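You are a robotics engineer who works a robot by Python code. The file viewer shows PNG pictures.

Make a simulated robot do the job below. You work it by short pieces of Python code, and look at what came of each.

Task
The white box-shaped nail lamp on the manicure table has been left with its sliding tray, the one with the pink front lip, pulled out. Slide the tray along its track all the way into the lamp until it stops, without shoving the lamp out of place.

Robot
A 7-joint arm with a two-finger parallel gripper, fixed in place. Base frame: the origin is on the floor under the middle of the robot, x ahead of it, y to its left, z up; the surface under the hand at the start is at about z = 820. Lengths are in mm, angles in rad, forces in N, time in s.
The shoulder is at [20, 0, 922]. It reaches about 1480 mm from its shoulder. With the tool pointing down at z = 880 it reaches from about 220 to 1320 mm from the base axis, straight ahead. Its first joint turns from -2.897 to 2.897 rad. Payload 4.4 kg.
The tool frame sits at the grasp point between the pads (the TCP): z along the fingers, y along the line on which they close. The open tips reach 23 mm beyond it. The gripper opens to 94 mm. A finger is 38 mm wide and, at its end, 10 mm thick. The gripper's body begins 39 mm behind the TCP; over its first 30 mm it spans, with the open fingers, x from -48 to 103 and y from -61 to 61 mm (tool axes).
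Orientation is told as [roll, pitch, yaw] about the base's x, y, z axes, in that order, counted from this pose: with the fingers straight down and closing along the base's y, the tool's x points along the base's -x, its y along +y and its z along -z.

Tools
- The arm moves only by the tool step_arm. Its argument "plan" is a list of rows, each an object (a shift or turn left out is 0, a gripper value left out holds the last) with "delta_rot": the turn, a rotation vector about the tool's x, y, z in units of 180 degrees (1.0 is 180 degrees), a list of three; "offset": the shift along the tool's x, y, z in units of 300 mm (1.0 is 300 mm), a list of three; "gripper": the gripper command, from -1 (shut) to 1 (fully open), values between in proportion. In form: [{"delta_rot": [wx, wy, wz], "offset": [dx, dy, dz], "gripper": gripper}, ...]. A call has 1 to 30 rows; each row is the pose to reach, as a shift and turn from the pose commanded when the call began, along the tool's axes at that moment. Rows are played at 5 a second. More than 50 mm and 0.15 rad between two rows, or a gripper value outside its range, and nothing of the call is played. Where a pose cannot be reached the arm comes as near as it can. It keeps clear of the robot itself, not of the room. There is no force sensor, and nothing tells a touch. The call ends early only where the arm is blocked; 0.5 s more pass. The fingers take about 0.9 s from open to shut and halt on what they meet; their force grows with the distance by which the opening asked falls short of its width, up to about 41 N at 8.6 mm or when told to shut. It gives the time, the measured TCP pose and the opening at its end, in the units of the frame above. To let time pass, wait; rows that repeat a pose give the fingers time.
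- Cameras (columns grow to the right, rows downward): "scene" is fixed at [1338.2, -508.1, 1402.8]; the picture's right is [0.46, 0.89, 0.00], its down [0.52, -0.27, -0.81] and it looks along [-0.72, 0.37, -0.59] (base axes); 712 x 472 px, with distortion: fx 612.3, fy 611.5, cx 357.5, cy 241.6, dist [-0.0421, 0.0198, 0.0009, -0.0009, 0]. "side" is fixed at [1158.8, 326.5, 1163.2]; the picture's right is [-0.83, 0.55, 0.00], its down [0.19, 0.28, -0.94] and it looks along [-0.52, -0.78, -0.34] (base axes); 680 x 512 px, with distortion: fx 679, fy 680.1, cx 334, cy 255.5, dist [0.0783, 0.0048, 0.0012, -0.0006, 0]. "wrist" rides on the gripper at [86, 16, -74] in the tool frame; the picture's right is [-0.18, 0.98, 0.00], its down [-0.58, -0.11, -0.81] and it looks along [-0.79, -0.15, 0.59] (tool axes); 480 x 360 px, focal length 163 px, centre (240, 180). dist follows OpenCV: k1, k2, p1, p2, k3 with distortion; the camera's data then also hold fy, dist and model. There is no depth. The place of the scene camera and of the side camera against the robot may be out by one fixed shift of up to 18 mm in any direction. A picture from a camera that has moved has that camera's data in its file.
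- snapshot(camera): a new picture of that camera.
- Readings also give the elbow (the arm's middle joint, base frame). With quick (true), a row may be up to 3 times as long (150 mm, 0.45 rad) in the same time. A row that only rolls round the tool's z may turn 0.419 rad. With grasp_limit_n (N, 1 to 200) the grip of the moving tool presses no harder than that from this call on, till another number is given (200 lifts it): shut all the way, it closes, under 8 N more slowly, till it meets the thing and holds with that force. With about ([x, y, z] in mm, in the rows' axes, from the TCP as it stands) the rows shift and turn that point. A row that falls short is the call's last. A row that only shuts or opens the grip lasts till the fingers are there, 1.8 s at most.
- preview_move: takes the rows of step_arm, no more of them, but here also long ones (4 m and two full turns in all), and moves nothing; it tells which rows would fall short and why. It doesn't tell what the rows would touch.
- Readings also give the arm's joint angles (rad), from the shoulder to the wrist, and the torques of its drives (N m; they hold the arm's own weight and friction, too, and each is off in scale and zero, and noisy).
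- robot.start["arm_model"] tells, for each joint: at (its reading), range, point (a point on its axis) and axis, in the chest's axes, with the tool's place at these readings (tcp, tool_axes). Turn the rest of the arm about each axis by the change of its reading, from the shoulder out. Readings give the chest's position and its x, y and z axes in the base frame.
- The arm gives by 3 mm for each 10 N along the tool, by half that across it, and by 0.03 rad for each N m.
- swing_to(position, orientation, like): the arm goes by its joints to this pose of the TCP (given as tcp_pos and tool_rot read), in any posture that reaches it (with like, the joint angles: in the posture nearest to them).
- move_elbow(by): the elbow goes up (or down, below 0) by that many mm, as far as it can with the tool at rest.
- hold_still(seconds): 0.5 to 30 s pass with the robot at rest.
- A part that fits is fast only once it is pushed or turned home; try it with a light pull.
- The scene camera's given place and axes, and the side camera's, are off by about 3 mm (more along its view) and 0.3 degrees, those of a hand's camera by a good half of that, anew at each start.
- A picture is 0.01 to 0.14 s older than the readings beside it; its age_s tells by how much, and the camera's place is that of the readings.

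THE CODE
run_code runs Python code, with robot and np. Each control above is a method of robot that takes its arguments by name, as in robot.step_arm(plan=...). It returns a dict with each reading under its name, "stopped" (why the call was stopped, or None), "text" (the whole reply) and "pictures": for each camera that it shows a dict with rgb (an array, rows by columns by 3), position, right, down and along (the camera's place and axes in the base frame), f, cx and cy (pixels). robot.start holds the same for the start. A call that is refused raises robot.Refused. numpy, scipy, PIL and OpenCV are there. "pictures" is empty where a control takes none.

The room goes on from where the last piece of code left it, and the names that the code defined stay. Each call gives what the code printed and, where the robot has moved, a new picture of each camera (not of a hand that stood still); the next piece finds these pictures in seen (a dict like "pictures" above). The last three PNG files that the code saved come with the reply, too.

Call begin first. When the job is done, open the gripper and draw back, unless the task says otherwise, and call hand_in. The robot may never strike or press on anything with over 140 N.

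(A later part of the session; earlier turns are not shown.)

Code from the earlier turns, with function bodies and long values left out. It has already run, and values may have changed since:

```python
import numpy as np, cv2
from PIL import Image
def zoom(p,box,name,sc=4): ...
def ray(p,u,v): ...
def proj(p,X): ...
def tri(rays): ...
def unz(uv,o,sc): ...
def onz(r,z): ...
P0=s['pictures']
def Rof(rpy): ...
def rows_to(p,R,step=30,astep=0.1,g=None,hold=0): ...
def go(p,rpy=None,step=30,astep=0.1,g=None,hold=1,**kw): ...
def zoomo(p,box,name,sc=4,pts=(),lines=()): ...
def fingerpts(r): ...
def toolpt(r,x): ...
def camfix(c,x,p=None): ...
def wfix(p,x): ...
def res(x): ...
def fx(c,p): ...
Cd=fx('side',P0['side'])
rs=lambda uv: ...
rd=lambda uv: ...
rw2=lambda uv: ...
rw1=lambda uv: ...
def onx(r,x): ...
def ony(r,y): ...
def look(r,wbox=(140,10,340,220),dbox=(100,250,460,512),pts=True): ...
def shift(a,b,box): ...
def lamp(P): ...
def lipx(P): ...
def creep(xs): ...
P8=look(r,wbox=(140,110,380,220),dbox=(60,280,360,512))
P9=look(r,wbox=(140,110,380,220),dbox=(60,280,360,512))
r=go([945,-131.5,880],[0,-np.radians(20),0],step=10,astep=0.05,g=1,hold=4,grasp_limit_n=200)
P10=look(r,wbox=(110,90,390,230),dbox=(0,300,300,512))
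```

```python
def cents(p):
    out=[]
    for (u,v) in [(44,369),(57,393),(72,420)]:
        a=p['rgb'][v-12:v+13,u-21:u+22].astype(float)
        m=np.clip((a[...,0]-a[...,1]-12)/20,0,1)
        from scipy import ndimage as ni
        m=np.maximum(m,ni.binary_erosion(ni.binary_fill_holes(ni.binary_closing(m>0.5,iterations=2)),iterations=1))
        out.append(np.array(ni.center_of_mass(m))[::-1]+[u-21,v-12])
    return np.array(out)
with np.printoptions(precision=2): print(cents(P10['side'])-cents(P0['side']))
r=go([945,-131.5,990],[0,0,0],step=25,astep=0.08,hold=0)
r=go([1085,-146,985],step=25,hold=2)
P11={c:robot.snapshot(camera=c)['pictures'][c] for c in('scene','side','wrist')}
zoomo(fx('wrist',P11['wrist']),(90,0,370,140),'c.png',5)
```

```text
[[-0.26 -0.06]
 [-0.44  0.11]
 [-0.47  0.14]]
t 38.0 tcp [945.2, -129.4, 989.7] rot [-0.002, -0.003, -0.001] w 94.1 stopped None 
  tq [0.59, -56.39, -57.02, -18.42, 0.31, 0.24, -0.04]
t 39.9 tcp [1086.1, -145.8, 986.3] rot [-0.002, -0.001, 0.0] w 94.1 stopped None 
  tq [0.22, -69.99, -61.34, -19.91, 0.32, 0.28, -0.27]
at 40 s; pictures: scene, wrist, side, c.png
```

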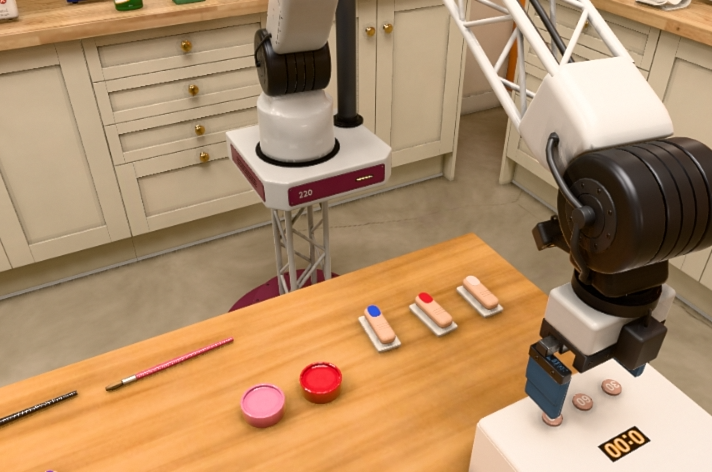

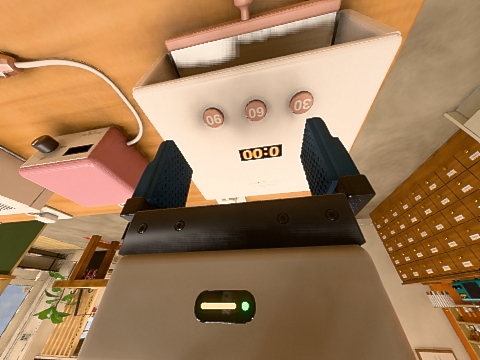

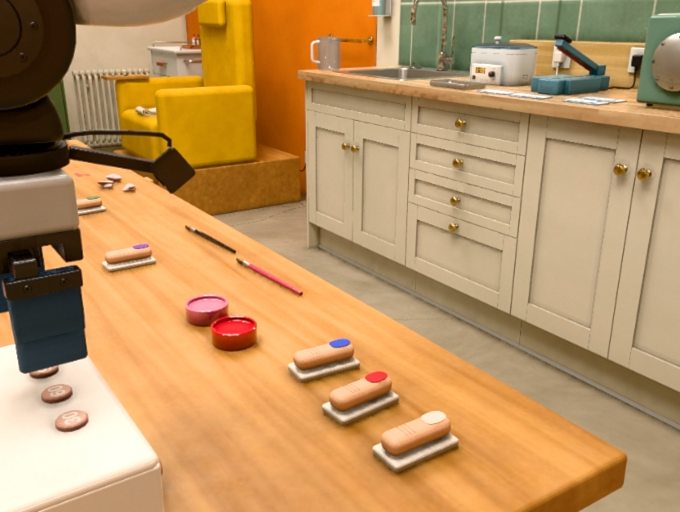

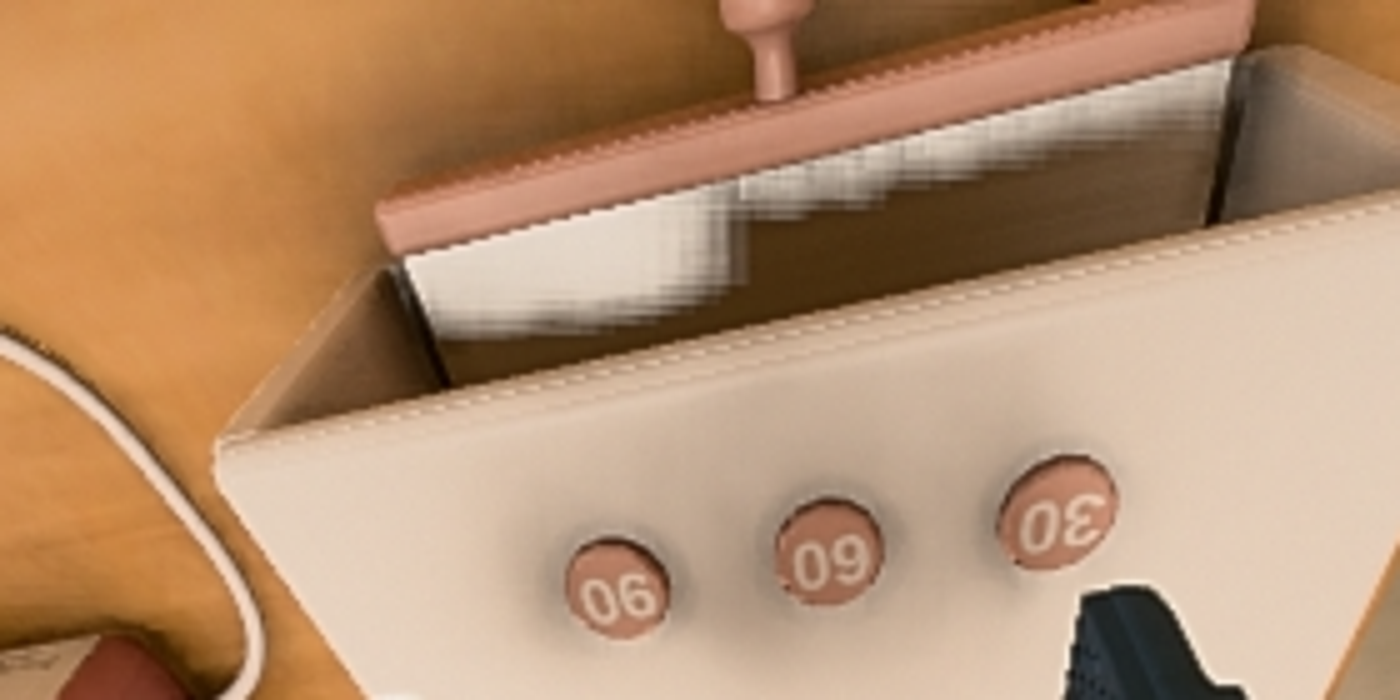

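```python
W=fx('wrist',P11['wrist']);rw=lambda uv:ray(W,*unz(uv,(90,0),5))
print('lip back',onz(rw((400,258)),840),onz(rw((1245,50)),840))
print('lip front',onz(rw((377,217)),840))
print('wall foot',onz(rw((372,267)),821),onz(rw((392,263)),821),onz(rw((1295,44)),821),onz(rw((1250,55)),821))
print('roof edge',onz(rw((222,440)),913),onz(rw((800,312)),913),onz(rw((1390,192)),913))
print('buttons',[onz(rw(u),923) for u in[(618,590),(830,552),(1058,513)]])
im=Image.fromarray(W['rgb'][30:75,150:200]).resize((800,720),Image.BICUBIC)
im2=Image.fromarray(W['rgb'][0:45,315:365]).resize((800,720),Image.BICUBIC)
o=Image.new('RGB',(1600,720));o.paste(im,(0,0));o.paste(im2,(800,0));o.save('a.png')
r=go([900,-131,990],step=25,hold=0)
r=go([850,-130,930],[0,-np.radians(20),0],step=20,astep=0.07,hold=2)
P12={c:robot.snapshot(camera=c)['pictures'][c] for c in('scene','side','wrist')}
zoomo(fx('wrist',P12['wrist']),(190,130,320,210),'c.png',10)
lamp(P12)
```

```text
lip back [1044.  -218.4  840. ] [1043.2  -44.9  840. ]
lip front [1036.6 -219.5  840. ]
wall foot [1048.3 -233.6  821. ] [1048.5 -228.4  821. ] [1048.   -27.7  821. ] [1048.   -36.3  821. ]
roof edge [1046.9 -233.1  913. ] [1046.2 -132.2  913. ] [1046.8  -49.2  913. ]
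buttons [array([1080.8, -171.6,  923. ]), array([1080.4, -131.7,  923. ]), array([1080.2,  -92.2,  923. ])]
t 41.9 tcp [902.1, -129.9, 990.9] rot [-0.002, -0.003, 0.0] w 94.1 stopped None 
  tq [-0.54, -54.66, -56.06, -17.44, 0.24, 0.26, -0.21]
t 43.4 tcp [850.3, -129.3, 930.8] rot [0.001, -0.348, -0.001] w 94.1 stopped None 
  tq [-0.21, -46.77, -50.99, -18.02, 0.18, -0.05, -0.24]
lamp px shift: side ([-0.38, 0.1], 0.914) scene ([0.22, 0.2], 0.987)
at 43 s; pictures: scene, wrist, side, a.png, c.png
```

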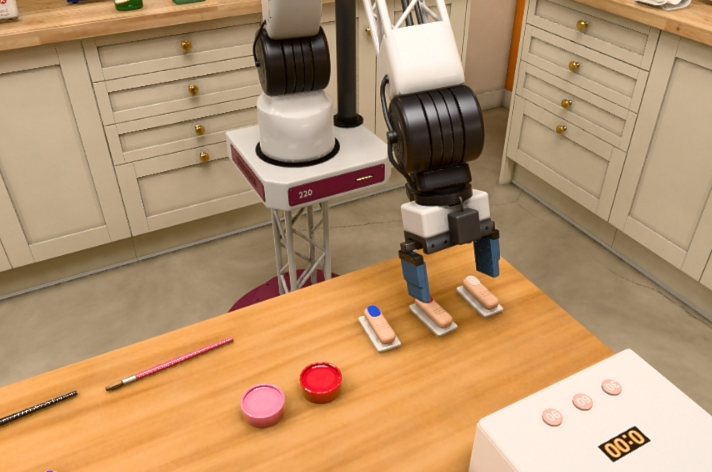

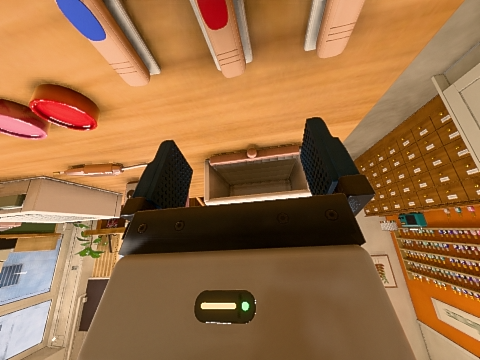

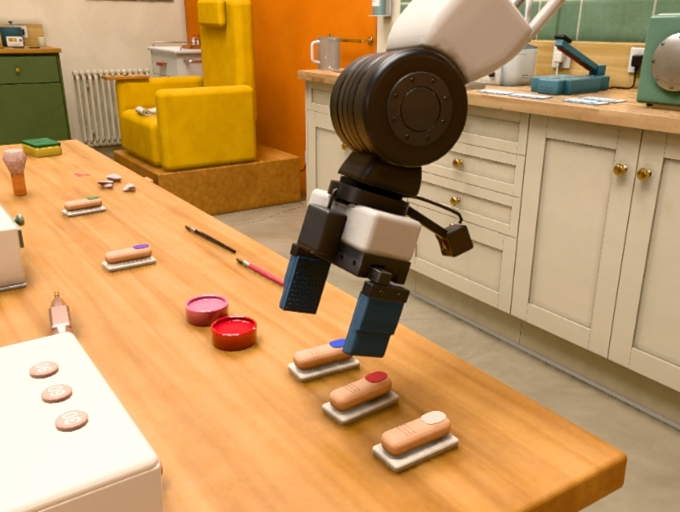

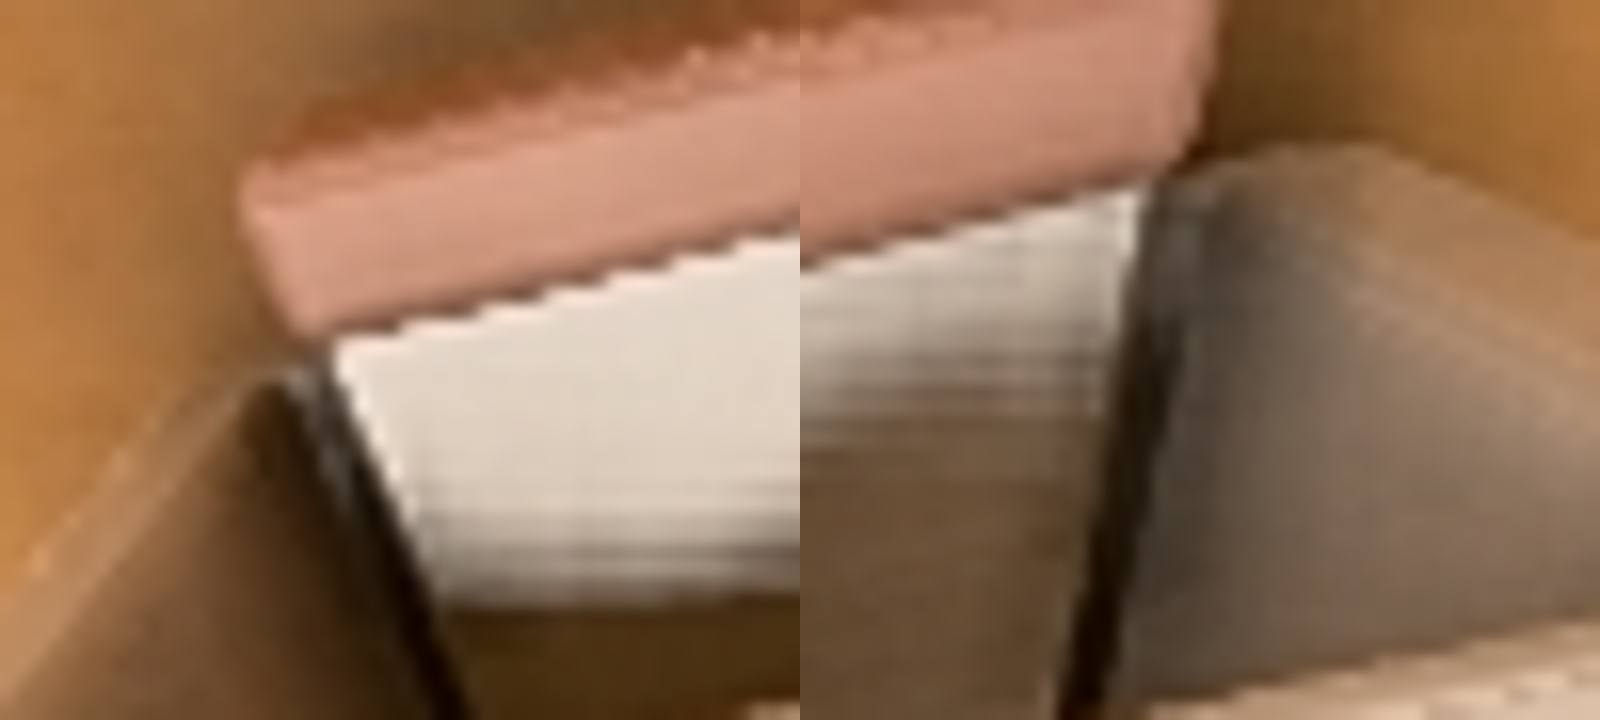

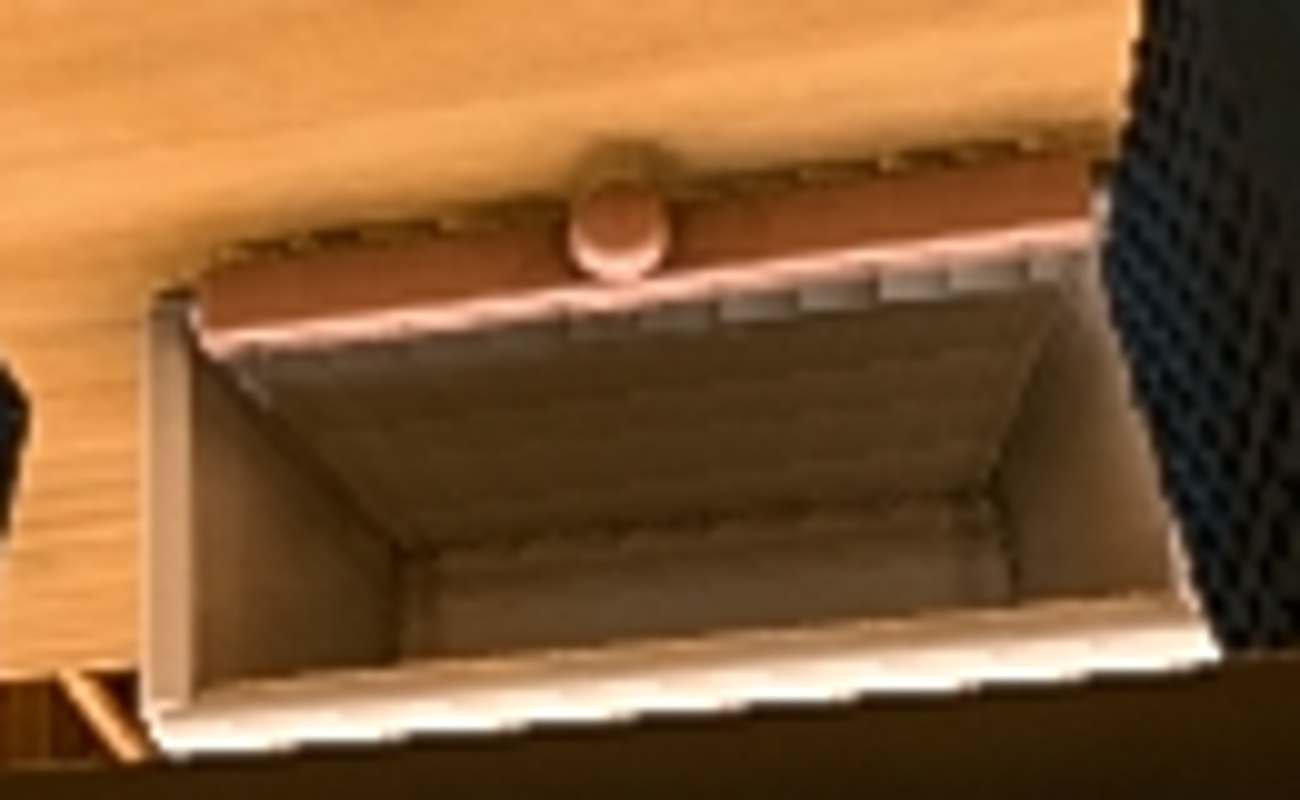

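Request:
hand_in()

```text
Handed in.
```

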